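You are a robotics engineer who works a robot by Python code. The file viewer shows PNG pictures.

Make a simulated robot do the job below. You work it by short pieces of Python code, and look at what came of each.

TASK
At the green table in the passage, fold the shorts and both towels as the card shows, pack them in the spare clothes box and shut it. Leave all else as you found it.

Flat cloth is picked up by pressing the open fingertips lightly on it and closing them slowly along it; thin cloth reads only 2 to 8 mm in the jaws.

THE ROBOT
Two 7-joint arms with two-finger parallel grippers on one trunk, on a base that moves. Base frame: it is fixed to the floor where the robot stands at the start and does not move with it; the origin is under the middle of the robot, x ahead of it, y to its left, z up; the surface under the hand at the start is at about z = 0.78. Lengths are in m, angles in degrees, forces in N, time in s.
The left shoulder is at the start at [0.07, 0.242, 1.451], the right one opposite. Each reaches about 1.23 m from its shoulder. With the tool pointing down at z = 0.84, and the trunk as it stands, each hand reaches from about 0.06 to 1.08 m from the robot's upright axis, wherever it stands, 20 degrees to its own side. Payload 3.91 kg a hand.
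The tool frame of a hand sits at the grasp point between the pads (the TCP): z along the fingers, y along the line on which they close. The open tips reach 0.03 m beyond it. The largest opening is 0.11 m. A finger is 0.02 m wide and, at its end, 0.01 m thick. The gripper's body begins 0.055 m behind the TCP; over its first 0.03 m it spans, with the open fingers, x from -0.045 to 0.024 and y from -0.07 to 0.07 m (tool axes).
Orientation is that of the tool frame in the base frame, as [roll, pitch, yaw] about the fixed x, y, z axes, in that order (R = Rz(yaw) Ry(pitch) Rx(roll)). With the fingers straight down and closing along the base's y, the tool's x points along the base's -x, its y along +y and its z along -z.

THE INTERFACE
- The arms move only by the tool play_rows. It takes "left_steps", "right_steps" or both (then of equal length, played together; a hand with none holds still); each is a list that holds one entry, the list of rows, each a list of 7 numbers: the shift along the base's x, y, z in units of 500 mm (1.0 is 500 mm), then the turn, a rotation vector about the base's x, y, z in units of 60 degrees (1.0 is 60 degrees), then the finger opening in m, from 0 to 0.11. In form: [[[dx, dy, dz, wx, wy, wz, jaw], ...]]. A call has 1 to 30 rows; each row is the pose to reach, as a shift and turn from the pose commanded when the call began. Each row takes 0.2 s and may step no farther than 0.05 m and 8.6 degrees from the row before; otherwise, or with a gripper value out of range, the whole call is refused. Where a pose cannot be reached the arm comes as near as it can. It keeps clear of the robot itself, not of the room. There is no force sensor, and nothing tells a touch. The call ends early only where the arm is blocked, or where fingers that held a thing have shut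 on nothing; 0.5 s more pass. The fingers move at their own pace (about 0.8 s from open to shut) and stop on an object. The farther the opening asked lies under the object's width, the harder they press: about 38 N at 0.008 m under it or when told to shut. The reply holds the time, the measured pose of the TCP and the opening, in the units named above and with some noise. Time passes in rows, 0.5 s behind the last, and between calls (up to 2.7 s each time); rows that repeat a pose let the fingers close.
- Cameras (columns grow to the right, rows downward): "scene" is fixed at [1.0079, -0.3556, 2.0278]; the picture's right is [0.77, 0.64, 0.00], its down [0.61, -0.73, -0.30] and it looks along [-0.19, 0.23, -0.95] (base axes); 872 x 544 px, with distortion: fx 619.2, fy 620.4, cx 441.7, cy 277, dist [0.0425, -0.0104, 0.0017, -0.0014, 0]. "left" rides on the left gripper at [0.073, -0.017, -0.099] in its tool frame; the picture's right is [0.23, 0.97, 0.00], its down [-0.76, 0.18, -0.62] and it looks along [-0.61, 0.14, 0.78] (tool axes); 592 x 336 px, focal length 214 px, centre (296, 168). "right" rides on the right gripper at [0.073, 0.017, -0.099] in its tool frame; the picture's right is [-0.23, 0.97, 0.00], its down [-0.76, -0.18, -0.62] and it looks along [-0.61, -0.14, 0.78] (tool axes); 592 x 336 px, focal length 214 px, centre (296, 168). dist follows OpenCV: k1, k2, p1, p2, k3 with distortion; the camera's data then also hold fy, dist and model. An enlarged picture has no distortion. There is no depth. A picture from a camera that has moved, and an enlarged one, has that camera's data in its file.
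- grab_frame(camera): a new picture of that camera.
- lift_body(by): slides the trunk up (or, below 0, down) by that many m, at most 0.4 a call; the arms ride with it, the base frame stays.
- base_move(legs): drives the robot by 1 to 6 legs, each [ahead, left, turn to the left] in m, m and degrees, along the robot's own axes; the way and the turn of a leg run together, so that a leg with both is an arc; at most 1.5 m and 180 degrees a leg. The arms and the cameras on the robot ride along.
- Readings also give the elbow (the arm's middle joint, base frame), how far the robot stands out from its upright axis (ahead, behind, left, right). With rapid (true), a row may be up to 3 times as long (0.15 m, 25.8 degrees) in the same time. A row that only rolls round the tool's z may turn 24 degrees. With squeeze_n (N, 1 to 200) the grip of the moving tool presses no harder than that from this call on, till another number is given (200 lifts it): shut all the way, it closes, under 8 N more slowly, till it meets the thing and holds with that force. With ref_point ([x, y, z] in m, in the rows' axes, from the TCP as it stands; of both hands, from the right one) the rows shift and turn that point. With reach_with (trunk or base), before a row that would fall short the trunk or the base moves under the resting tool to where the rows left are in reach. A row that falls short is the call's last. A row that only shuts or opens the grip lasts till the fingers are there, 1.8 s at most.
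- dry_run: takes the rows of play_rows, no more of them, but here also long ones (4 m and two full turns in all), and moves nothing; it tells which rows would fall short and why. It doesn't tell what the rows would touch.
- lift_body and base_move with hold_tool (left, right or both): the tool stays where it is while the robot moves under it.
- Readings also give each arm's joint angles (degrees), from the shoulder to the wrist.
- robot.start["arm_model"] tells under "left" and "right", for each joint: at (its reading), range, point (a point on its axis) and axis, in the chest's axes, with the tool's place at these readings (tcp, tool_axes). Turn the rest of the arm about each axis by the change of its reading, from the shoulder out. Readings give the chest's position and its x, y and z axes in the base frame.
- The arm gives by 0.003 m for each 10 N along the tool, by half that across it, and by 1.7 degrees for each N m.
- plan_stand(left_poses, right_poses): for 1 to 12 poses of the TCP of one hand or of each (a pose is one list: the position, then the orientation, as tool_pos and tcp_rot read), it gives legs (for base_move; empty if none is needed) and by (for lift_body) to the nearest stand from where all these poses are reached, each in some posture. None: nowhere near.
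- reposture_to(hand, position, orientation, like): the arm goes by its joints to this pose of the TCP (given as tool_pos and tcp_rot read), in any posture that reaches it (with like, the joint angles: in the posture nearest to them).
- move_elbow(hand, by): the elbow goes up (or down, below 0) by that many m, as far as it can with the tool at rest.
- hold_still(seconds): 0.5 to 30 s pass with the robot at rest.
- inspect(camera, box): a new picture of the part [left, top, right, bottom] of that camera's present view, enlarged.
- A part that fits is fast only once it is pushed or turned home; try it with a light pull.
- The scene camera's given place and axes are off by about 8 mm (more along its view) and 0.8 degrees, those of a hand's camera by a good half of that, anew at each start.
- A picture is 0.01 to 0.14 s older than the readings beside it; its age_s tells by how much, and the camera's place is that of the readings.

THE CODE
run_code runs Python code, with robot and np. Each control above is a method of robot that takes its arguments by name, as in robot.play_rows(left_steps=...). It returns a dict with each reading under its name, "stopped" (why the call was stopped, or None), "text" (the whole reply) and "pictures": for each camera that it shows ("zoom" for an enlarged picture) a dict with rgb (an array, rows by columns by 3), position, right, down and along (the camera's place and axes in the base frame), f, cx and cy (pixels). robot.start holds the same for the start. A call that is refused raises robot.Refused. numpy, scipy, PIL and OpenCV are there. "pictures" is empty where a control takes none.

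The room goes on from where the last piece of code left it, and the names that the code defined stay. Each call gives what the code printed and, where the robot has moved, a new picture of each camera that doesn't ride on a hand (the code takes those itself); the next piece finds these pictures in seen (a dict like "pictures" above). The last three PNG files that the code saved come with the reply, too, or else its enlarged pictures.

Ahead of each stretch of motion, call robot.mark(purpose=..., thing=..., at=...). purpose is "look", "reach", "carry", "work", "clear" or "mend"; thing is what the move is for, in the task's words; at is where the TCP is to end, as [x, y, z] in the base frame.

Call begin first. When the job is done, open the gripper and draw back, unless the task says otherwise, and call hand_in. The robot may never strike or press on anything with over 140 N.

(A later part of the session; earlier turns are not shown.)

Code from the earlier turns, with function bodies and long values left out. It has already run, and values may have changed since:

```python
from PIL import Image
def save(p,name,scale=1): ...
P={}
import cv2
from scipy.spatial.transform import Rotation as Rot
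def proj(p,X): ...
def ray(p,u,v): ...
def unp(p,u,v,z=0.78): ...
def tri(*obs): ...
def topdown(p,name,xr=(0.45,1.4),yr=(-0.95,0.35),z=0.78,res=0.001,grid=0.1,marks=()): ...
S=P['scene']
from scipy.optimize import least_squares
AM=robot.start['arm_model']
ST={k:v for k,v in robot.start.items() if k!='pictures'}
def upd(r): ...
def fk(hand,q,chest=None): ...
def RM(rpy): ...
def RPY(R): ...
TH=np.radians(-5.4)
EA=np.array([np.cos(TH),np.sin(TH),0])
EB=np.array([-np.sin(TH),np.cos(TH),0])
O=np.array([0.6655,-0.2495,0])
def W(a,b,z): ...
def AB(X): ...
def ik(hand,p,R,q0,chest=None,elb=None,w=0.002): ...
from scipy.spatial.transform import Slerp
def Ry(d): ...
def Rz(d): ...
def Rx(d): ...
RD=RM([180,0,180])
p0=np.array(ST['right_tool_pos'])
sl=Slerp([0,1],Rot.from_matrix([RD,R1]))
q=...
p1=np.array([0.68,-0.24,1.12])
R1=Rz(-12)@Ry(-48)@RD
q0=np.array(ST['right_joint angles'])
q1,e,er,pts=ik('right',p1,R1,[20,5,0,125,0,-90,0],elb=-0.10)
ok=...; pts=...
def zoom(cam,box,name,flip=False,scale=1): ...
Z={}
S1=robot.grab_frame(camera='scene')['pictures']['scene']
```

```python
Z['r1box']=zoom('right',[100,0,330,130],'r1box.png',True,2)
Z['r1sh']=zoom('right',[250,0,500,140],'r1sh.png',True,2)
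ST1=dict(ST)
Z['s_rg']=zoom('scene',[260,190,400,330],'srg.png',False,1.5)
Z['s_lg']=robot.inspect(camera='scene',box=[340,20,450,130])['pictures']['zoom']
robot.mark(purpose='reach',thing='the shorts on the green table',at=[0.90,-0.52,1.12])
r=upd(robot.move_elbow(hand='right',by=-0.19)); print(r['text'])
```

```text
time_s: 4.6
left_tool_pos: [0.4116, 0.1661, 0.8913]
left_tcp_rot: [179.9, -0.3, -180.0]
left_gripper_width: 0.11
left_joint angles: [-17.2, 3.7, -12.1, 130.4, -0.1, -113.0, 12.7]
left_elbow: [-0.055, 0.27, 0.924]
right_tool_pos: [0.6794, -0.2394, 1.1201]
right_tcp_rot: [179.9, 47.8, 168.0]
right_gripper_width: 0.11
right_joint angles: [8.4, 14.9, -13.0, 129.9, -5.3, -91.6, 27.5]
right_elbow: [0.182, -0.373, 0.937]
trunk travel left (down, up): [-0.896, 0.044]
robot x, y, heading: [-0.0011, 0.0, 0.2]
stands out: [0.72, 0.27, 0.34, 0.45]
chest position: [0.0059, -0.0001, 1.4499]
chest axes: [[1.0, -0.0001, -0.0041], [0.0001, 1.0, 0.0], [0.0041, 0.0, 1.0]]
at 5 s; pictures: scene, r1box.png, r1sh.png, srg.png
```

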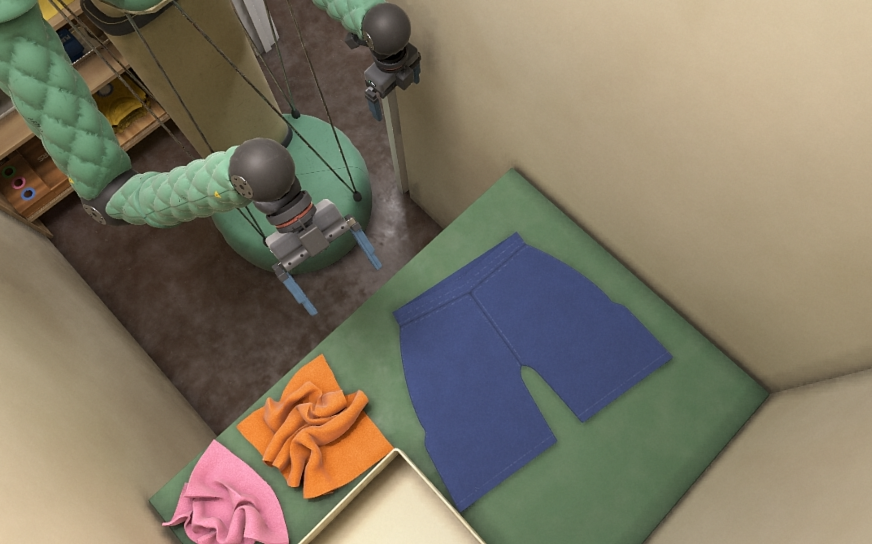

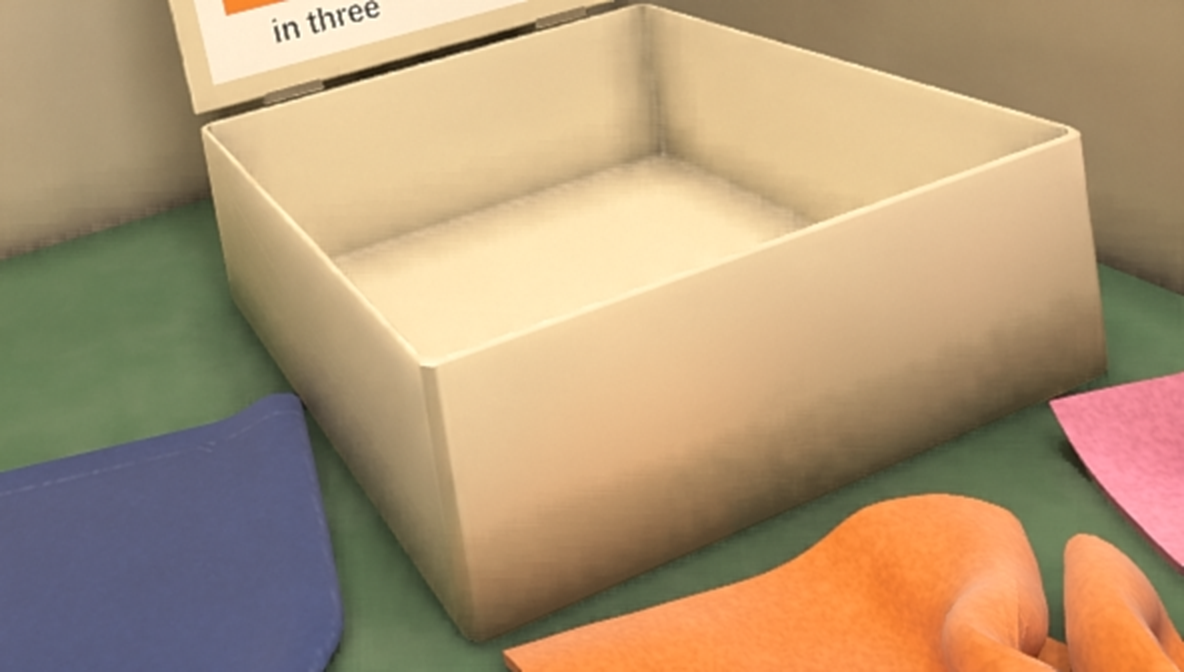

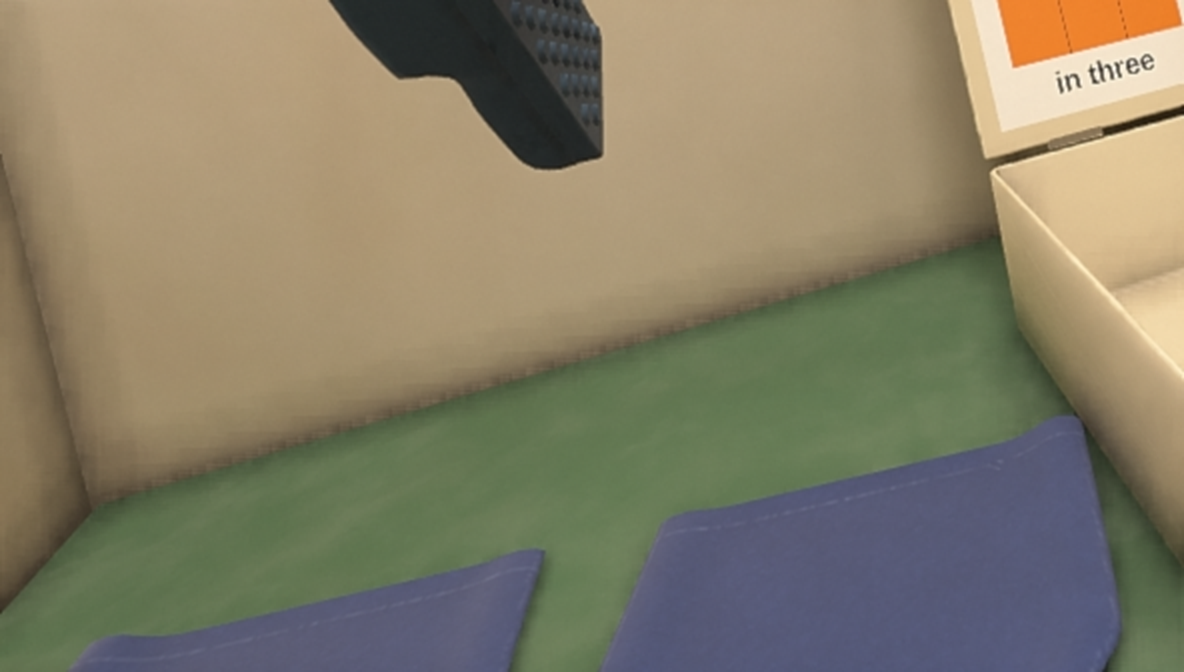

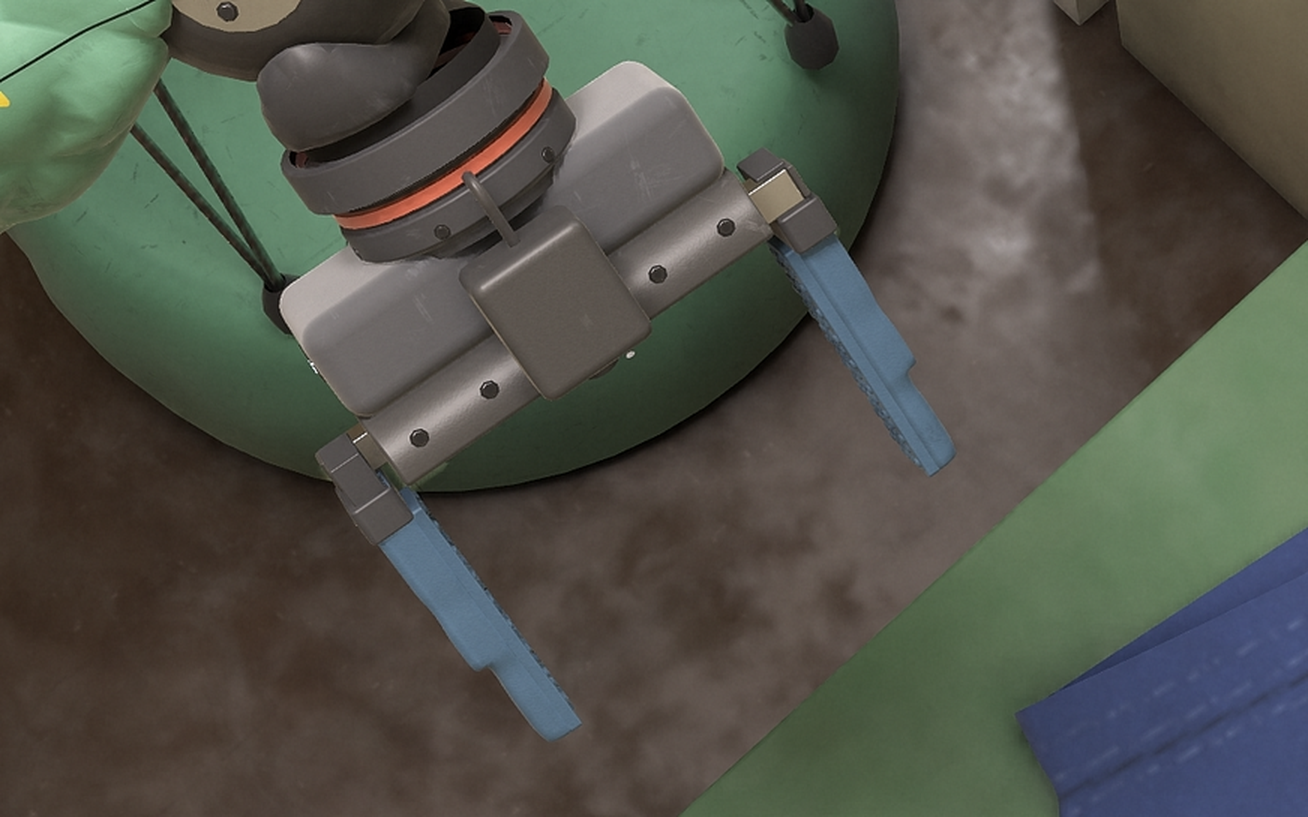

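```python
robot.mark(purpose='reach',thing='the shorts on the green table',at=[0.93,-0.51,1.12])
r=upd(robot.base_move(legs=[[0.287,-0.195,-5.5]])); print(r['text'])
P['r2']=robot.grab_frame(camera='right')['pictures']['right']
P['l2']=robot.grab_frame(camera='left')['pictures']['left']
ST2=dict(ST)
Image.fromarray(P['r2']['rgb'][::-1,::-1]).resize((1184,672),Image.LANCZOS).save('r2.png')
Image.fromarray(P['l2']['rgb'][::-1,::-1]).resize((1184,672),Image.LANCZOS).save('l2.png')
print(AB([*ST['robot x, y, heading'][:2],0]),AB(ST['right_elbow']),AB(ST['left_elbow']))
```

```text
time_s: 7.3
left_tool_pos: [0.7008, -0.0811, 0.8919]
left_tcp_rot: [179.9, -0.2, 174.4]
left_gripper_width: 0.11
left_joint angles: [-17.3, 3.8, -12.1, 130.6, -0.1, -112.9, 12.7]
left_elbow: [0.248, 0.068, 0.924]
right_tool_pos: [0.9274, -0.5107, 1.1216]
right_tcp_rot: [180.0, 48.0, 162.3]
right_gripper_width: 0.11
right_joint angles: [8.4, 14.9, -13.1, 130.1, -5.4, -91.7, 27.6]
right_elbow: [0.422, -0.597, 0.937]
trunk travel left (down, up): [-0.896, 0.044]
robot x, y, heading: [0.278, -0.2056, -5.6]
stands out: [0.72, 0.27, 0.34, 0.45]
chest position: [0.2813, -0.2073, 1.4499]
chest axes: [[0.9952, -0.0982, -0.003], [0.0982, 0.9952, -0.0001], [0.003, -0.0002, 1.0]]
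[-0.38991162  0.0072382   0.        ] [-0.2097167  -0.36887316  0.937     ] [-0.44552651  0.2768007   0.924     ]
at 7 s; pictures: scene, r2.png, l2.png
```

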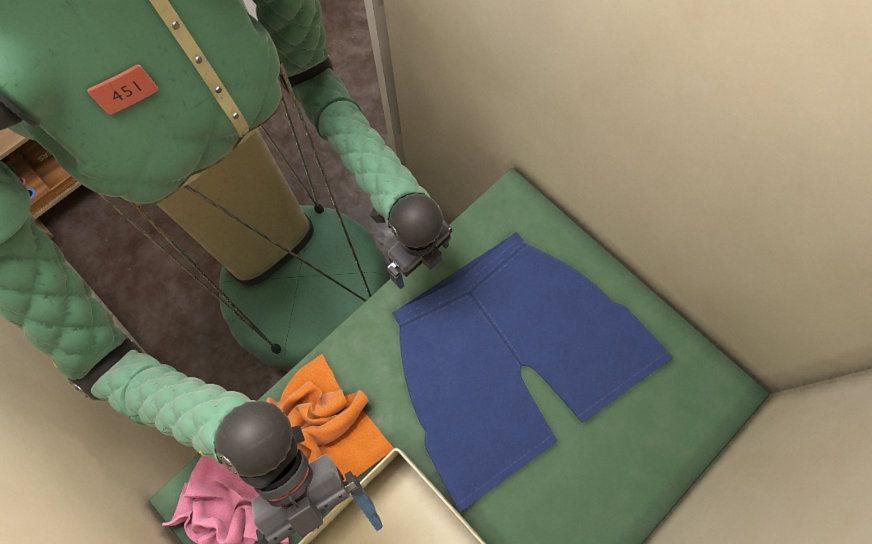

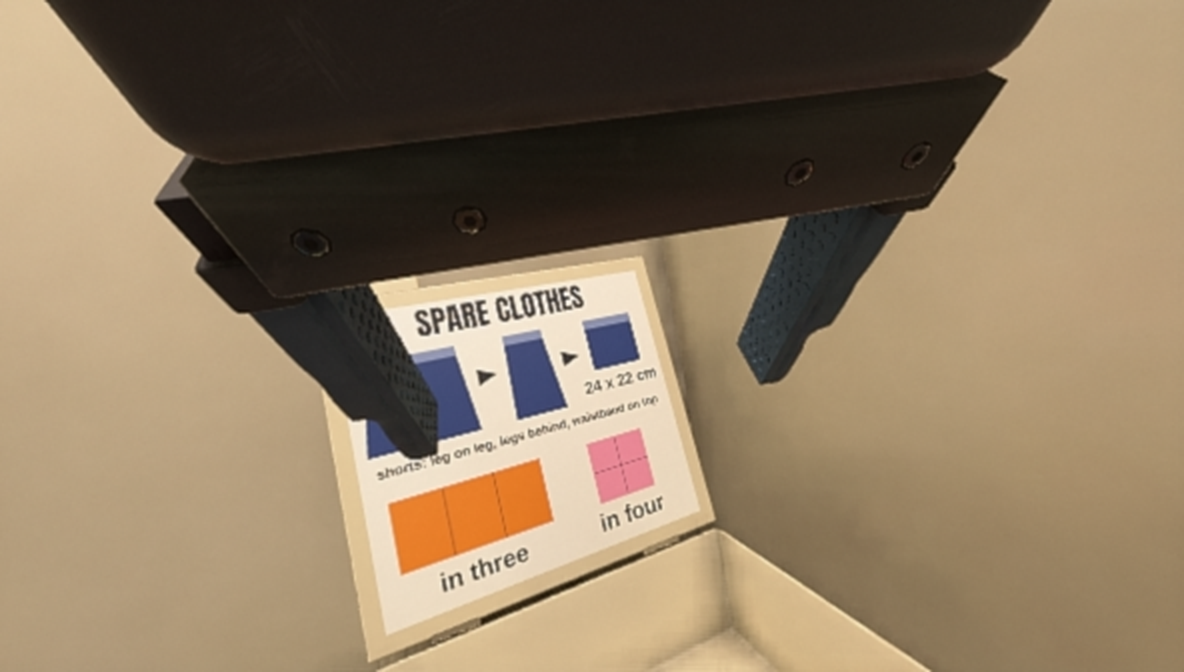

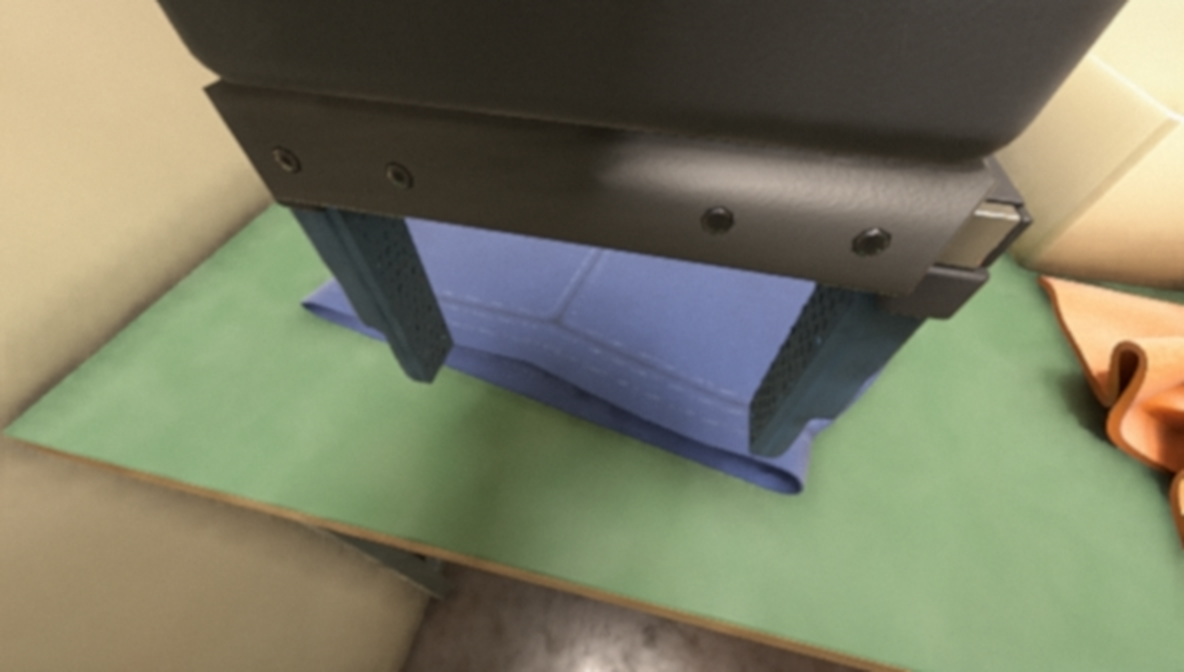

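```python
for k in Z: print(k,Z[k]['rgb'].shape,{a:(np.round(b,4) if not isinstance(b,str) else b) for a,b in Z[k].items() if a!='rgb'})
Z['r2card']=zoom('right',[215,0,445,215],'a.png',True,2)
Z['l2w']=zoom('left',[160,60,460,230],'b.png',True,2)
Z['s_sh']=zoom('scene',[380,215,690,525],'c.png',False,2)
print(Z['r2card']['rgb'].shape,Z['l2w']['rgb'].shape,Z['s_sh']['rgb'].shape)
```

```text
card (336, 592, 3) {'position': array([ 0.5631, -0.1976,  1.131 ]), 'right': array([0.3531, 0.9201, 0.1694]), 'down': array([ 0.0107, -0.1851,  0.9827]), 'along': array([ 0.9355, -0.3451, -0.0751]), 'f': np.float64(643.2), 'cx': np.float64(413.0), 'cy': np.float64(192.0), 'age_s': np.float64(0.117)}
card2 (336, 592, 3) {'position': array([ 0.5631, -0.1976,  1.131 ]), 'right': array([0.3531, 0.9201, 0.1694]), 'down': array([ 0.0107, -0.1851,  0.9827]), 'along': array([ 0.9355, -0.3451, -0.0751]), 'f': np.float64(1334.0), 'cx': np.float64(554.2), 'cy': np.float64(149.3), 'age_s': np.float64(0.117)}
tow (545, 872, 3) {'position': array([ 1.0079, -0.3556,  2.0278]), 'right': array([0.765 , 0.6441, 0.    ]), 'down': array([ 0.6143, -0.7296, -0.3005]), 'along': array([-0.1935,  0.2299, -0.9538]), 'f': np.float64(1671.1), 'cx': np.float64(880.4), 'cy': np.float64(-167.3), 'age_s': np.float64(0.111)}
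r1box (336, 592, 3) {'position': array([ 0.5631, -0.1976,  1.131 ]), 'right': array([0.3531, 0.9201, 0.1694]), 'down': array([ 0.0107, -0.1851,  0.9827]), 'along': array([ 0.9355, -0.3451, -0.0751]), 'f': np.float64(551.8), 'cx': np.float64(504.5), 'cy': np.float64(432.4), 'age_s': np.float64(0.117)}
r1sh (336, 592, 3) {'position': array([ 0.5631, -0.1976,  1.131 ]), 'right': array([0.3531, 0.9201, 0.1694]), 'down': array([ 0.0107, -0.1851,  0.9827]), 'along': array([ 0.9355, -0.3451, -0.0751]), 'f': np.float64(507.7), 'cx': np.float64(108.9), 'cy': np.float64(397.8), 'age_s': np.float64(0.117)}
s_rg (545, 872, 3) {'position': array([ 1.0079, -0.3556,  2.0278]), 'right': array([0.765 , 0.6441, 0.    ]), 'down': array([ 0.6143, -0.7296, -0.3005]), 'along': array([-0.1935,  0.2299, -0.9538]), 'f': np.float64(2416.0), 'cx': np.float64(870.1), 'cy': np.float64(338.7), 'age_s': np.float64(0.111)}
s_lg (545, 872, 3) {'position': array([ 1.0079, -0.3556,  2.0278]), 'right': array([0.765 , 0.6441, 0.    ]), 'down': array([ 0.6143, -0.7296, -0.3005]), 'along': array([-0.1935,  0.2299, -0.9538]), 'f': np.float64(3097.4), 'cx': np.float64(668.2), 'cy': np.float64(1276.8), 'age_s': np.float64(0.111)}
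(336, 592, 3) (336, 592, 3) (545, 872, 3)
at 7 s; pictures: a.png, b.png, c.png
```

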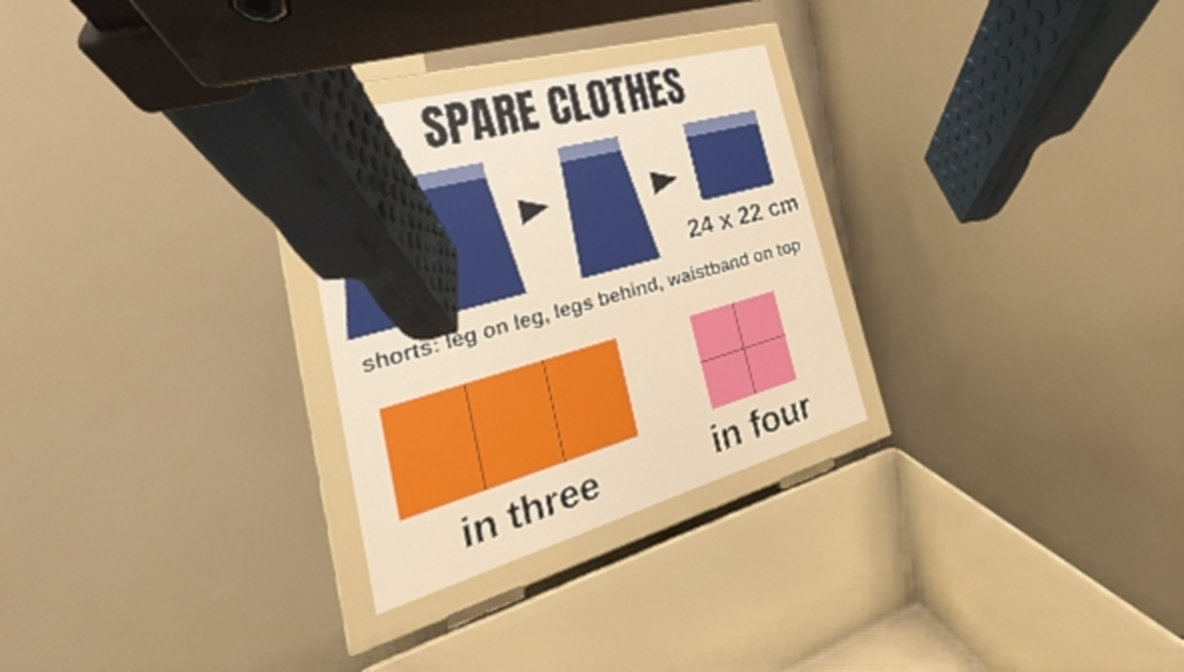

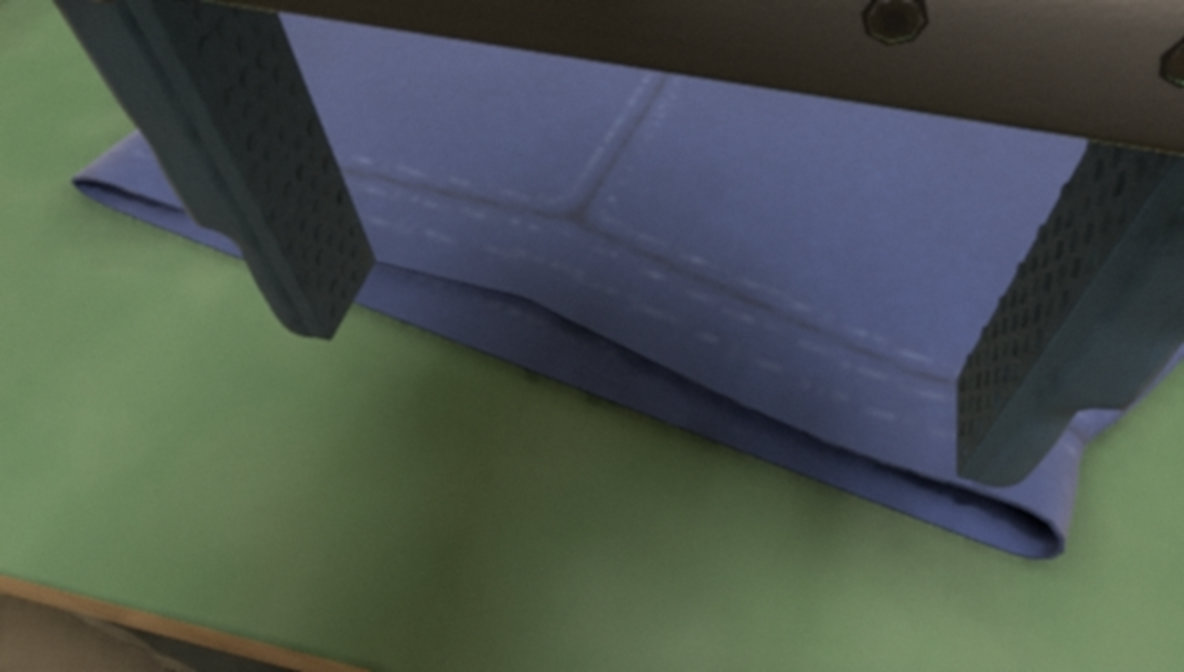

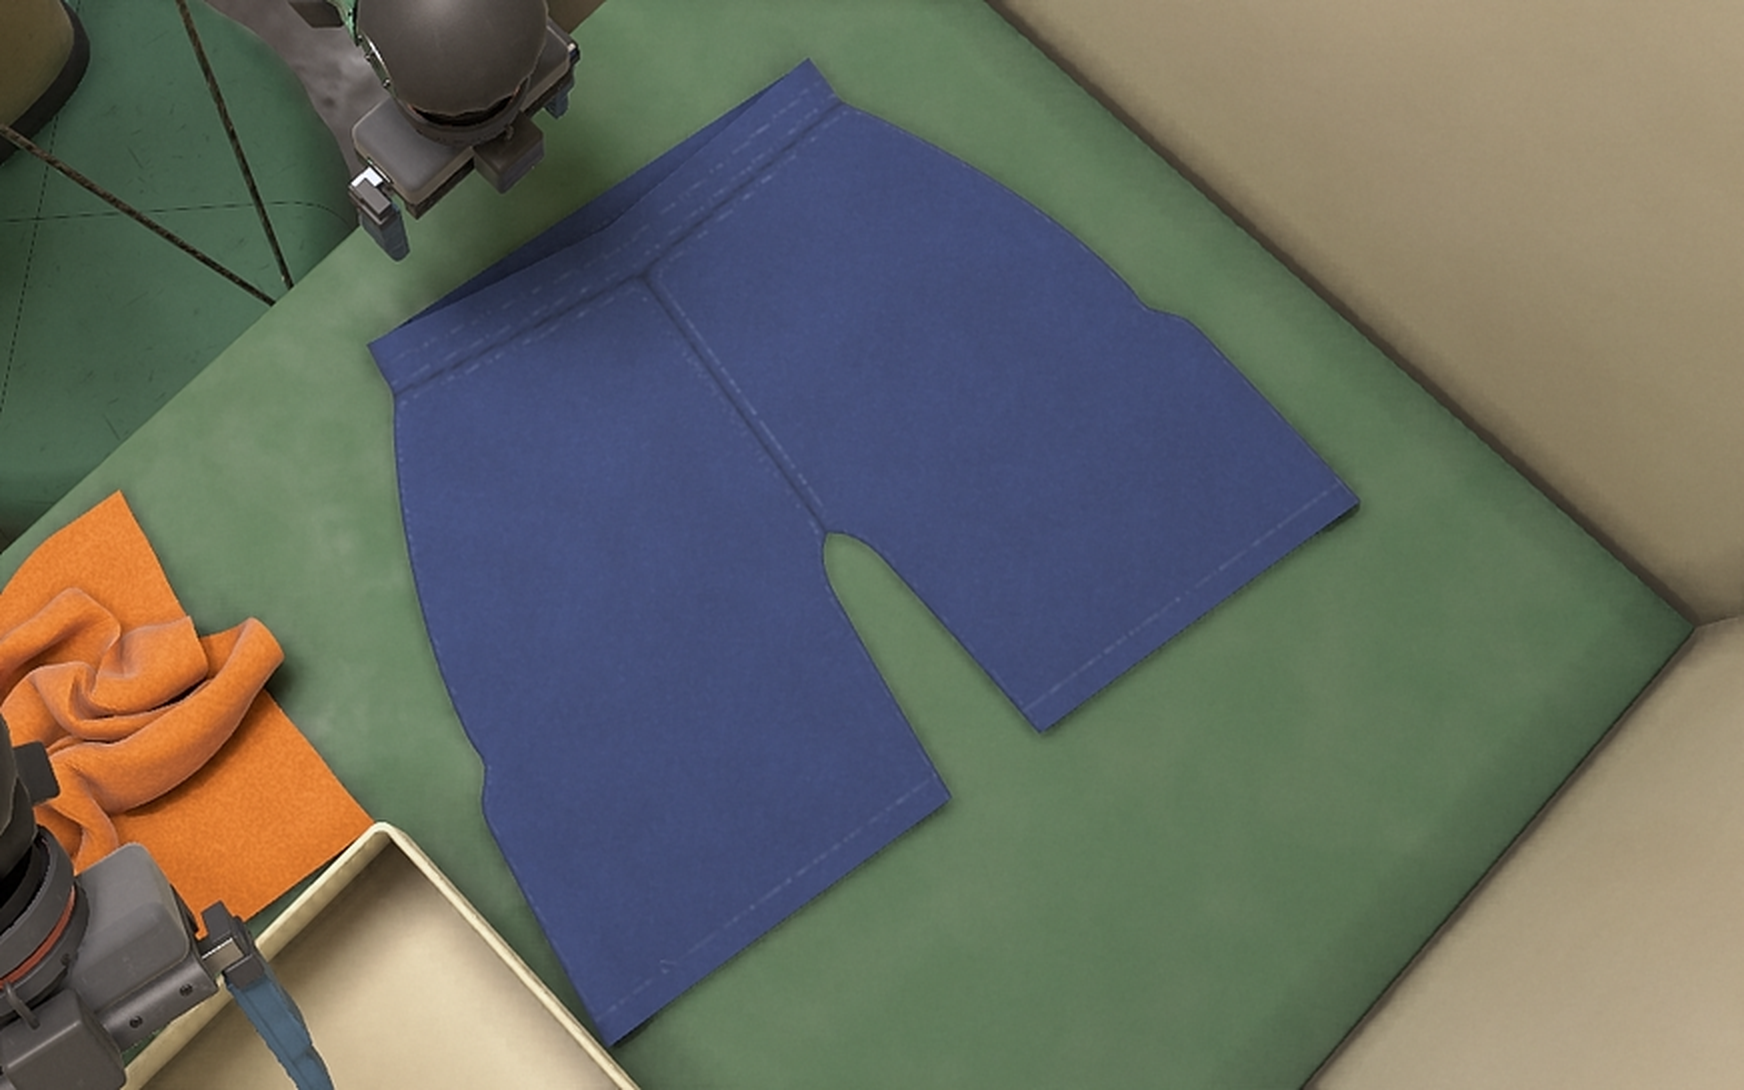

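```python
def px(p,u,v,s=1,flip=False):
    h,w=p['rgb'].shape[:2]; u=(u+.5)/s-.5; v=(v+.5)/s-.5
    return (w-1-u,h-1-v) if flip else (u,v)
VW={'S':('scene',S,2,0),'s_sh':('scene',Z['s_sh'],2,0),'tow':('scene',Z['tow'],1.6,0),'s_rg':('scene',Z['s_rg'],1.5,0),
'r0':('right',P['right'],2,0),'r1':('right',P['r1'],2,1),'card':('right',Z['card'],2,1),'r1box':('right',Z['r1box'],2,1),'r1sh':('right',Z['r1sh'],2,1),'r2card':('right',Z['r2card'],2,1),'l2w':('left',Z['l2w'],2,1),'l2':('left',P['l2'],2,1)}
OBS={'waistT':[('s_sh',646,275),('l2w',577,218)],'waistR':[('s_sh',368,345),('l2w',1064,548)],'waistL':[('s_sh',808,58),('l2w',72,181)],
'tNL':[('S',1027,336),('l2',3,432)],'tFL':[('s_sh',1697,627),('r1sh',95,507)],'tNR':[('tow',164,679)],
'rimFL':[('tow',1212,466),('r1box',429,367),('r0',748,358),('l2',1180,119)],
'orFL':[('r0',704,264),('r1box',503,651),('l2',1040,277)],'pkFL':[('tow',757,867),('r1box',1050,401)],'pkNR':[('tow',222,778),('r0',47,82)],
'hLi':[('s_sh',1041,733),('r1sh',544,551)],'hRi':[('s_sh',950,798),('r1sh',668,518)],'hRo':[('s_sh',611,1045),('r1sh',1078,418)],'crotch':[('s_sh',832,532),('r0',1035,282)],
'c1':[('card',394,427),('r2card',380,409)],'c2':[('card',608,379),('r2card',616,339)],'c3':[('card',632,476),('r2card',638,435)],'c4':[('card',417,530),('r2card',399,520)],
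'p1':[('card',682,361),('r2card',690,316)],'p2':[('card',769,341),('r2card',773,292)],'p3':[('card',795,435),('r2card',796,379)],'p4':[('card',706,457),('r2card',712,409)],
'lidTR':[('card',769,44),('r2card',776,23)],'lidBR':[('card',900,503),('r2card',891,433)],'lidBL':[('card',384,646),('r2card',349,657)],'tabRB':[('card',412,101),('r2card',427,72)],
'rimBR':[('card',906,517),('r2card',895,448)],'floorBR':[('r1box',661,155),('r2card',915,605)],
'botFL':[('r1box',476,642),('r0',710,275),('l2',1022,264)],'rimFR':[('r1box',1080,131),('r0',301,408)]}
ONT={'tNL':0,'tFL':0,'tNR':0,'botFL':0,'orFL':0.003}
TIPS=[('r2card',ST2,'right',-1,1,457,247),('r2card',ST2,'right',1,1,457,332),('r2card',ST2,'right',-1,-1,925,158),('r2card',ST2,'right',1,-1,963,222),
('s_rg',ST1,'right',-1,1,932,476),('s_rg',ST1,'right',-1,-1,581,722),
('l2w',ST2,'left',-1,1,375,261),('l2w',ST2,'left',1,1,331,339),('l2w',ST2,'left',-1,-1,958,378),('l2w',ST2,'left',1,-1,957,474)]
def cor(p,d):
    A=np.array([p['right'],p['down'],p['along']]).T
    q=dict(p); A2=A@Rot.from_rotvec(d[:3]).as_matrix()
    q['right'],q['down'],q['along']=A2.T; q['position']=np.array(p['position'])+A@d[3:]
    return q
def run_ba(extra=None,verbose=True):
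    names=list(OBS)
    X0=[]
    for n in names:
        o=[(VW[k][1],*px(VW[k][1],u,v,VW[k][2],VW[k][3])) for k,u,v in OBS[n]]
        X0.append(tri(*o)[0] if len(o)>1 else unp(*o[0]))
    def res(x,show=False):
        D={'scene':x[:6],'right':x[6:12],'left':x[12:18]}; zt,w,tz=x[18:21]; X=x[21:].reshape(-1,3); e=[]
        C={k:cor(v[1],D[v[0]]) for k,v in VW.items()}
        for n,Xn in zip(names,X):
            for k,u,v in OBS[n]:
                uv,z=proj(C[k],Xn); d=(uv-px(C[k],u,v,VW[k][2],VW[k][3]))/C[k]['f']*z
                sg=np.hypot(0.0012,z*0.75/C[k]['f']); e+=list(d/sg)
                if show: print(n,k,(d*1000).round(1),end='; ')
            if n in ONT: e.append((Xn[2]-zt-ONT[n])/0.0015)
        for k,st,h,sx,sy,u,v in TIPS:
            Xt=np.array(st[h+'_tool_pos'])+RM(st[h+'_tcp_rot'])@np.array([sx*w,sy*st[h+'_gripper_width']/2,tz])
            uv,z=proj(C[k],Xt); d=(uv-px(C[k],u,v,VW[k][2],VW[k][3]))/C[k]['f']*z; e+=list(d/0.001)
            if show: print('tip',k,(d*1000).round(1),end='; ')
        e+=list(x[:3]/np.radians(.6))+list(x[3:6]/np.array([.006,.006,.012]))
        for o in (6,12): e+=list(x[o:o+3]/np.radians(.35))+list(x[o+3:o+6]/.0035)
        e+=[(zt-0.78)/0.01,(w-0.009)/0.003,(tz-0.03)/0.002]
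        if extra: e+=extra(x)
        return np.array(e)
    s=least_squares(res,np.r_[np.zeros(18),0.78,0.009,0.03,np.ravel(X0)],loss='soft_l1',x_scale=0.01)
    x=s.x
    if verbose: res(x,True); print()
    for i,c in enumerate(['scene','right','left']): print(c,np.degrees(x[6*i:6*i+3]).round(2),(x[6*i+3:6*i+6]*1000).round(1))
    print('zt,w,tz',x[18:21])
    PT=dict(zip(names,x[21:].reshape(-1,3)))
    return {'scene':x[:6],'right':x[6:12],'left':x[12:18]},x[18],PT
CAL,ZT,PT=run_ba()
for n in PT: print(n,PT[n].round(4),AB(PT[n]).round(3))
```

```text
waistT s_sh [-0.1  0.1]; waistT l2w [0.1 0. ]; waistR s_sh [ 1.  -0.1]; waistR l2w [-0.4 -0.4]; waistL s_sh [ 0.  -0.2]; waistL l2w [-0.1  0. ]; tNL S [-1.5 -0.1]; tNL l2 [0.3 1. ]; tFL s_sh [-0.  -0.5]; tFL r1sh [-0.1  0.6]; tNR tow [-0.  0.]; rimFL tow [0.4 0.1]; rimFL r1box [ 0.1 -0.4]; rimFL r0 [-0.8 -1.7]; rimFL l2 [-0.1  1.8]; orFL r0 [-0.4  0.9]; orFL r1box [-0.6 -1.5]; orFL l2 [0.3 2. ]; pkFL tow [-0.2 -0. ]; pkFL r1box [ 0.2 -0.1]; pkNR tow [0.3 0.2]; pkNR r0 [-0.2 -0.2]; hLi s_sh [ 0.1 -0.2]; hLi r1sh [-0.2  0. ]; hRi s_sh [-0.6  0.7]; hRi r1sh [ 1. -0.]; hRo s_sh [-0.3  0.2]; hRo r1sh [ 0.4 -0.1]; crotch s_sh [0.  1.3]; crotch r0 [ 0.9 -0.9]; c1 card [0.2 0.2]; c1 r2card [-0.2 -0.2]; c2 card [0.2 0.2]; c2 r2card [-0.2 -0.2]; c3 card [0. 0.]; c3 r2card [-0. -0.]; c4 card [0.2 0.2]; c4 r2card [-0.2 -0.2]; p1 card [0.1 0.1]; p1 r2card [-0.2 -0.1]; p2 card [-0.1 -0.1]; p2 r2card [0.1 0.1]; p3 card [-0. -0.]; p3 r2card [0. 0.]; p4 card [-0.1 -0.1]; p4 r2card [0.1 0.1]; lidTR card [-0.   0.3]; lidTR r2card [ 0.1 -0.3]; lidBR card [-0.3 -0. ]; lidBR r2card [0.4 0. ]; lidBL card [0.5 0.5]; lidBL r2card [-0.5 -0.5]; tabRB card [0.  0.4]; tabRB r2card [-0.  -0.4]; rimBR card [0. 0.]; rimBR r2card [-0. -0.]; floorBR r1box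 [-0.5 -0. ]; floorBR r2card [0.5 0. ]; botFL r1box [ 0.4 -0.1]; botFL r0 [-1.   0.1]; botFL l2 [ 0.3 -0.5]; rimFR r1box [0.5 0.1]; rimFR r0 [-0.6 -0.6]; tip r2card [-0.1 -0.3]; tip r2card [-0.3  0.6]; tip r2card [0.2 0.9]; tip r2card [0.5 0.5]; tip s_rg [-0.7 -0.2]; tip s_rg [ 0.6 -0.6]; tip l2w [-0.4 -0.1]; tip l2w [-0.3 -0.6]; tip l2w [ 0.3 -0. ]; tip l2w [ 0.3 -0.7]; 
scene [ 0.02 -0.85 -0.57] [ -1.9 -11.   15.5]
right [0.16 0.44 0.41] [ 2.  -1.   0.2]
left [-0.33 -0.13 -0.44] [-1.  -1.6 -3.6]
zt,w,tz [0.7794794  0.00951179 0.03035724]
waistT [ 0.7987 -0.0462  0.781 ] [0.113 0.215 0.781]
waistR [ 0.7062 -0.1836  0.788 ] [0.034 0.069 0.788]
waistL [0.786  0.1195 0.7875] [0.085 0.379 0.787]
tNL [0.6837 0.2348 0.7787] [-0.028  0.484  0.779]
tFL [1.3705 0.1795 0.779 ] [0.662 0.493 0.779]
tNR [ 0.6017 -0.7441  0.7795] [-0.017 -0.498  0.779]
rimFL [ 0.8987 -0.3734  0.8879] [ 0.244 -0.101  0.888]
orFL [ 0.8882 -0.3786  0.783 ] [ 0.234 -0.108  0.783]
pkFL [ 0.8549 -0.6226  0.8001] [ 0.224 -0.354  0.8  ]
pkNR [ 0.6614 -0.7432  0.8132] [ 0.042 -0.492  0.813]
hLi [ 1.1303 -0.105   0.7842] [0.449 0.188 0.784]
hRi [ 1.1136 -0.1663  0.7867] [0.438 0.125 0.787]
hRo [ 1.0561 -0.3811  0.7885] [ 0.401 -0.094  0.788]
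crotch [ 0.9759 -0.0933  0.7778] [0.294 0.185 0.778]
c1 [ 1.2032 -0.4324  1.0004] [ 0.553 -0.132  1.   ]
c2 [ 1.1928 -0.5598  0.9992] [ 0.554 -0.259  0.999]
c3 [ 1.1821 -0.5587  0.9447] [ 0.543 -0.259  0.945]
c4 [ 1.1916 -0.4306  0.9459] [ 0.541 -0.131  0.946]
p1 [ 1.1889 -0.6069  0.9995] [ 0.555 -0.307  1.   ]
p2 [ 1.1832 -0.6638  0.9993] [ 0.554 -0.364  0.999]
p3 [ 1.1724 -0.6633  0.9445] [ 0.544 -0.364  0.944]
p4 [ 1.1771 -0.605   0.9449] [ 0.543 -0.306  0.945]
lidTR [ 1.216  -0.7221  1.1712] [ 0.593 -0.419  1.171]
lidBR [ 1.1588 -0.7189  0.892 ] [ 0.535 -0.421  0.892]
lidBL [ 1.1838 -0.398   0.8941] [ 0.53  -0.099  0.894]
tabRB [ 1.2393 -0.4916  1.1726] [ 0.594 -0.187  1.173]
rimBR [ 1.1524 -0.7156  0.8856] [ 0.529 -0.418  0.886]
floorBR [ 1.1508 -0.7094  0.7809] [ 0.526 -0.412  0.781]
botFL [ 0.9007 -0.3744  0.7802] [ 0.246 -0.102  0.78 ]
rimFR [ 0.8724 -0.6867  0.8884] [ 0.247 -0.416  0.888]
at 7 s; pictures: none, as the robot has not moved
```

```python
TH=np.radians(-4.75); EA=np.array([np.cos(TH),np.sin(TH),0]); EB=np.array([-np.sin(TH),np.cos(TH),0]); O=np.array([0.6427,-0.2547,0])
def top(p,name,ar=(-0.05,0.72),br=(-0.52,0.52),z=None,res=0.0007,grid=0.05,marks=(),lines=(),gain=1.0):
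    z=ZT+0.004 if z is None else z
    A,B=np.meshgrid(np.arange(ar[1],ar[0],-res),np.arange(br[1],br[0],-res),indexing='ij')
    X=O+A[...,None]*EA+B[...,None]*EB+np.array([0,0,z])
    uv,zz=proj(p,X); uv[zz<=0]=-9
    im=cv2.remap(p['rgb'],uv[...,0].astype(np.float32),uv[...,1].astype(np.float32),cv2.INTER_CUBIC)
    raw=im.copy(); im=np.clip(im*float(gain),0,255).astype(np.uint8)
    f=lambda a,b:(int(round((br[1]-b)/res)),int(round((ar[1]-a)/res)))
    ov=im.copy()
    aa=np.arange(np.ceil(ar[0]/grid-1e-9)*grid,ar[1],grid); bb=np.arange(np.ceil(br[0]/grid-1e-9)*grid,br[1],grid)
    for a in aa: cv2.line(ov,f(a,br[1]),f(a,br[0]),(255,255,255),1)
    for b in bb: cv2.line(ov,f(ar[1],b),f(ar[0],b),(255,255,255),1)
    im=cv2.addWeighted(im,0.8,ov,0.2,0)
    for a in aa: cv2.putText(im,'%.2f'%a,(2,f(a,0)[1]-2),0,0.45,(255,255,0),1)
    for b in bb: cv2.putText(im,'%.2f'%b,(f(0,b)[0]+2,12),0,0.45,(255,255,0),1)
    for m in marks: cv2.circle(im,f(m[0],m[1]),4,(255,0,0),2)
    for l in lines: cv2.polylines(im,[np.array([f(q[0],q[1]) for q in l])],False,(255,60,60),1)
    if name: Image.fromarray(im).save(name)
    return raw
def cam(c): return cor(robot.grab_frame(camera=c)['pictures'][c],CAL[c])
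def camz(c,box): return cor(robot.inspect(camera=c,box=[int(v) for v in box])['pictures']['zoom'],CAL[c])
def pab(p,u,v,s=1,flip=False,h=0.004): return AB(unp(p,*px(p,u,v,s,flip),ZT+h))
S1c=cor(S1,CAL['scene'])
top(S1c,'td.png',gain=1.2)
C=cor(Z['s_sh'],CAL['scene'])
SH={}
for n,(u,v,h) in dict(wL=(808,58,.008),wL2=(843,101,.008),wR=(368,345,.008),wR2=(394,393,.008),nL=(1190,322,.008),nR=(483,805,.008),hLo=(1360,500,.008),hRo=(611,1045,.008),hLi=(1041,733,.006),hRi=(950,798,.006),crotch=(832,532,.003),T=(646,275,.003)).items():
    SH[n]=pab(C,u,v,2,h=h); print(n,SH[n].round(4))
for n in ['rimFL','rimFR','rimBR','botFL','lidBL','lidBR','lidTR','tabRB','tNL','tFL','tNR']: print(n,AB(PT[n]).round(4))
print(AB([*ST['robot x, y, heading'][:2],0]))
for h in ['left','right']:
    p,R,pts=fk(h,ST[h+'_joint angles']); print(AB(pts).round(3),p-ST[h+'_tool_pos'])
```

```text
wL [0.112  0.3846 0.7875]
wL2 [0.1456 0.3795 0.7875]
wR [0.0566 0.0754 0.7875]
wR2 [0.0878 0.0667 0.7875]
nL [0.3789 0.4227 0.7875]
nR [ 0.288  -0.055   0.7875]
hLo [0.5131 0.4118 0.7875]
hRo [ 0.4226 -0.0914  0.7875]
hLi [0.4735 0.1891 0.7855]
hRi [0.4621 0.1283 0.7855]
crotch [0.318  0.1884 0.7825]
T [0.1385 0.2205 0.7825]
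rimFL [ 0.265  -0.0971  0.8879]
rimFR [ 0.2646 -0.4115  0.8884]
rimBR [ 0.5461 -0.4171  0.8856]
botFL [ 0.267  -0.0979  0.7802]
lidBL [ 0.5511 -0.098   0.8941]
lidBR [ 0.5528 -0.4199  0.892 ]
lidTR [ 0.61   -0.4183  1.1712]
tabRB [ 0.6142 -0.1867  1.1726]
tNL [3.000e-04 4.913e-01 7.787e-01]
tFL [0.6894 0.493  0.779 ]
tNR [-4.000e-04 -4.912e-01  7.795e-01]
[-0.36751332  0.01873121  0.        ]
[[-0.3    0.176  1.45 ]
 [-0.298  0.263  1.45 ]
 [-0.346  0.274  1.295]
 [-0.422  0.291  0.923]
 [-0.265  0.254  0.952]
 [ 0.038  0.181  1.085]
 [ 0.038  0.181  1.03 ]] [-0.00458111  0.00303888  0.0027764 ]
[[-0.304 -0.135  1.451]
 [-0.306 -0.222  1.452]
 [-0.283 -0.264  1.297]
 [-0.194 -0.356  0.938]
 [-0.062 -0.307  1.022]
 [ 0.161 -0.196  1.253]
 [ 0.201 -0.206  1.217]] [-0.005561    0.00392773  0.00526099]
at 7 s; pictures: td.png
```

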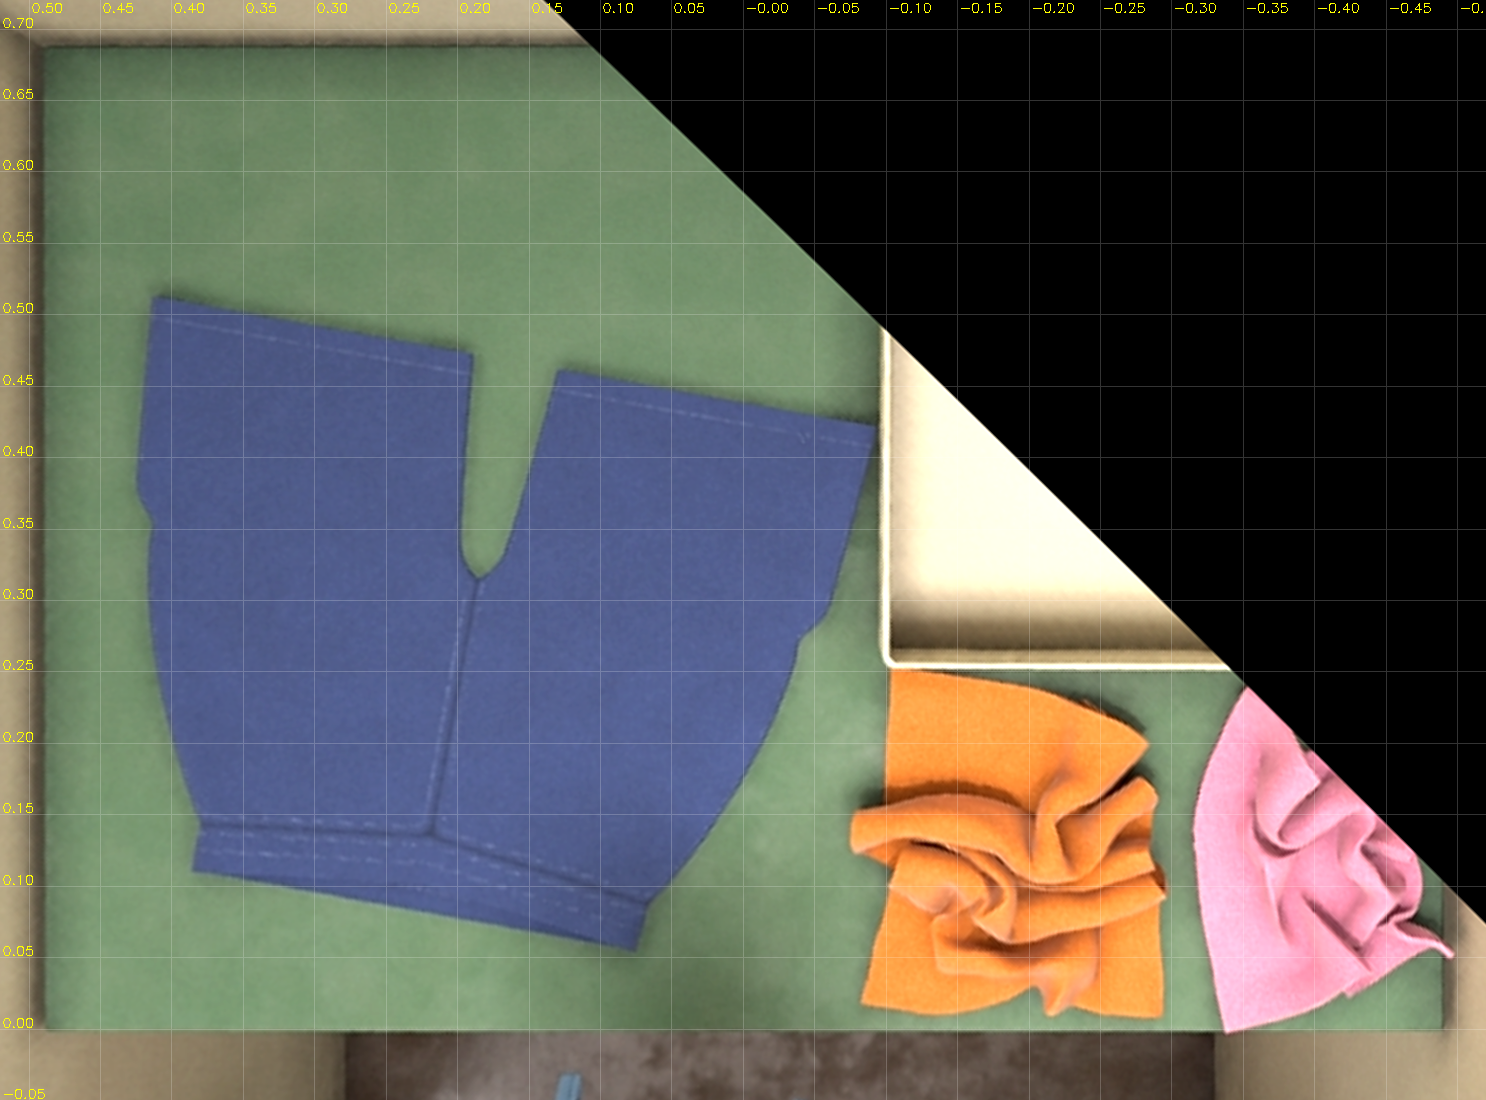

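```python
from scipy.interpolate import PchipInterpolator
def TR(yaw=0,fwd=0,side=0): return Rz(np.degrees(TH)+yaw)@Ry(-fwd)@Rx(side)@RD
def pose(a,b,h,yaw=0,fwd=0,side=0):
    R=TR(yaw,fwd,side); return W(a,b,ZT+h)-0.03*R[:,2],R
def unpose(p,R):
    t=AB(np.array(p)+0.03*R[:,2]); M=Rz(-np.degrees(TH))@R@RD.T
    y,f,s=Rot.from_matrix(M).as_euler('ZYX',degrees=True)
    return np.array([t[0],t[1],t[2]-ZT,y,-f,s])
CMD={}
def sync(hands=('left','right'),jaw=True):
    for h in hands:
        j=ST[h+'_gripper_width'] if (jaw or h not in CMD) else CMD[h][6]
        CMD[h]=np.r_[unpose(ST[h+'_tool_pos'],RM(ST[h+'_tcp_rot'])),j]
def meas(h): return np.r_[unpose(ST[h+'_tool_pos'],RM(ST[h+'_tcp_rot'])),ST[h+'_gripper_width']]
def status():
    for h in ('left','right'):
        m=meas(h); print(h,'tip',m[:3].round(4),'ang',m[3:6].round(1),'jaw',m[6],'err mm',((m[:3]-CMD[h][:3])*1000).round(1),'elbow',AB(ST[h+'_elbow']).round(3),'q',np.round(ST[h+'_joint angles']).astype(int))
    print('t',ST['time_s'],'stopped',ST['stopped'],'out',ST['stands out'],'trunk',ST['trunk travel left (down, up)'])
def path(L=None,R=None,v=0.04,w=7.5,ease=True,n=None):
    # waypoints [a,b,h,yaw,fwd,side,jaw]; both hands pass their k-th waypoints together
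    wp={h:np.array([CMD[h]]+[list(x) for x in q],float) for h,q in (('left',L),('right',R)) if q is not None}
    K=len(next(iter(wp.values()))); d=np.full(K-1,0.05); vv=np.broadcast_to(v,(K-1,))
    for q in wp.values():
        for k in range(K-1):
            (p0,R0),(p1,R1)=pose(*q[k,:6]),pose(*q[k+1,:6])
            d[k]=max(d[k],np.linalg.norm(p1-p0)/vv[k],np.degrees(Rot.from_matrix(R1@R0.T).magnitude())/w)
    t=np.r_[0,np.cumsum(d)]; N=n or max(1,int(np.ceil(t[-1]+(1.0 if ease else 0))))
    while True:
        u=np.arange(1,N+1)/N
        if ease and N>3:
            sp=np.ones(N); sp[0]=sp[-1]=0.5; u=np.cumsum(sp)/sp.sum()
        out={h:PchipInterpolator(t,q)(u*t[-1]) for h,q in wp.items()}
        if all(okrows(np.vstack([CMD[h],o])) for h,o in out.items()): return out
        N+=1
def okrows(q):
    ps=[pose(*x[:6]) for x in q]
    return all(np.linalg.norm(a[0]-b[0])<0.049 and np.degrees(Rot.from_matrix(a[1]@b[1].T).magnitude())<8.4 for a,b in zip(ps,ps[1:]))
def sim(tr,show=True):
    res={}
    for h,o in tr.items():
        q=np.array(ST[h+'_joint angles'],float); out=[]
        for x in o:
            q,e,er,pts=ik(h,*pose(*x[:6]),q); out.append((q,e,er,AB(pts)))
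        res[h]=out; Q=np.array([x[0] for x in out]); E=np.array([x[3][3] for x in out])
        if show: print(h,len(o),'rows; err',round(max(x[1] for x in out),4),'elbow b',E[:,1].min().round(3),E[:,1].max().round(3),'z min',E[:,2].min().round(3),'qmin',Q.min(0).round(),'qmax',Q.max(0).round(),'end elbow',E[-1].round(3))
    if len(res)==2 and show:
        def pts_(x,o): 
            P_=x[3]; t=np.array([o[0],o[1],o[2]+ZT]); u=np.linspace(0,1,9)[:,None]
            return np.vstack([P_[3]+(P_[5]-P_[3])*u,P_[5]+(t-P_[5])*u*0.6])
        print('arm-arm min',min(np.linalg.norm(pts_(a,oa)[:,None]-pts_(b,ob)[None],axis=-1).min() for a,b,oa,ob in zip(res['left'],res['right'],tr['left'],tr['right'])).round(3))
    return res
def rows_of(h,o):
    p0,R0=pose(*CMD[h][:6]); rows=[]
    for x in o:
        p,R=pose(*x[:6]); rows.append([*((p-p0)/0.5),*(Rot.from_matrix(R@R0.T).as_rotvec(degrees=True)/60),float(np.clip(x[6],0,0.11))])
    return [[[float(v) for v in r] for r in rows]]
def dry(tr):
    print(robot.dry_run(**{h+'_steps':rows_of(h,o[:30]) for h,o in tr.items()})['text'])
def play(tr,quiet=False,**kw):
    N=len(next(iter(tr.values())))
    for i in range(0,N,30):
        r=upd(robot.play_rows(**{h+'_steps':rows_of(h,o[i:i+30]) for h,o in tr.items()},**kw))
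        for h,o in tr.items(): CMD[h]=np.array(o[i:i+30][-1],float)
        if r['stopped']:
            print(r['text']); status(); raise RuntimeError('stopped')
    if not quiet: status()
    return r
def mark(purpose,thing,x): robot.mark(purpose=purpose,thing=thing,at=[round(float(v),3) for v in pose(*x[:6])[0]])
def shot(c,name=None,s=2):
    p=cam(c); a=p['rgb'] if c=='scene' else p['rgb'][::-1,::-1]
    Image.fromarray(a).resize((a.shape[1]*s,a.shape[0]*s),Image.LANCZOS).save(name or c+'.png'); return p
mark('reach','the shorts',[0.478,0.39,0.0,-10,0,0])
r=upd(robot.base_move(legs=[[0.03,0.088,10]])); print(r['text'])
sync(); status(); print(AB([*ST['robot x, y, heading'][:2],0]))
```

```text
time_s: 9.1
left_tool_pos: [0.7048, 0.0791, 0.8911]
left_tcp_rot: [180.0, -0.3, -175.5]
left_gripper_width: 0.11
left_joint angles: [-17.3, 3.8, -12.1, 130.5, -0.1, -112.9, 12.7]
left_elbow: [0.231, 0.145, 0.924]
right_tool_pos: [1.0037, -0.3043, 1.1204]
right_tcp_rot: [-179.9, 47.9, 172.5]
right_gripper_width: 0.11
right_joint angles: [8.4, 14.9, -13.1, 130.0, -5.4, -91.7, 27.6]
right_elbow: [0.519, -0.478, 0.937]
trunk travel left (down, up): [-0.896, 0.044]
robot x, y, heading: [0.3085, -0.1188, 4.7]
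stands out: [0.72, 0.27, 0.34, 0.45]
chest position: [0.3145, -0.1184, 1.4498]
chest axes: [[0.997, 0.0776, -0.0046], [-0.0776, 0.997, -0.0006], [0.0045, 0.001, 1.0]]
left tip [0.0341 0.3378 0.0816] ang [ 9.3 -0.3 -0. ] jaw 0.11 err mm [0. 0. 0.] elbow [-0.443  0.364  0.924] q [ -17    4  -12  130    0 -113   13]
right tip [ 0.3861 -0.0207  0.3208] ang [-2.7 47.9 -0.1] jaw 0.11 err mm [0. 0. 0.] elbow [-0.105 -0.233  0.937] q [  8  15 -13 130  -5 -92  28]
t 9.1 stopped None out [0.72, 0.27, 0.34, 0.45] trunk [-0.896, 0.044]
[-0.34430583  0.10775875  0.        ]
at 9 s; pictures: scene
```

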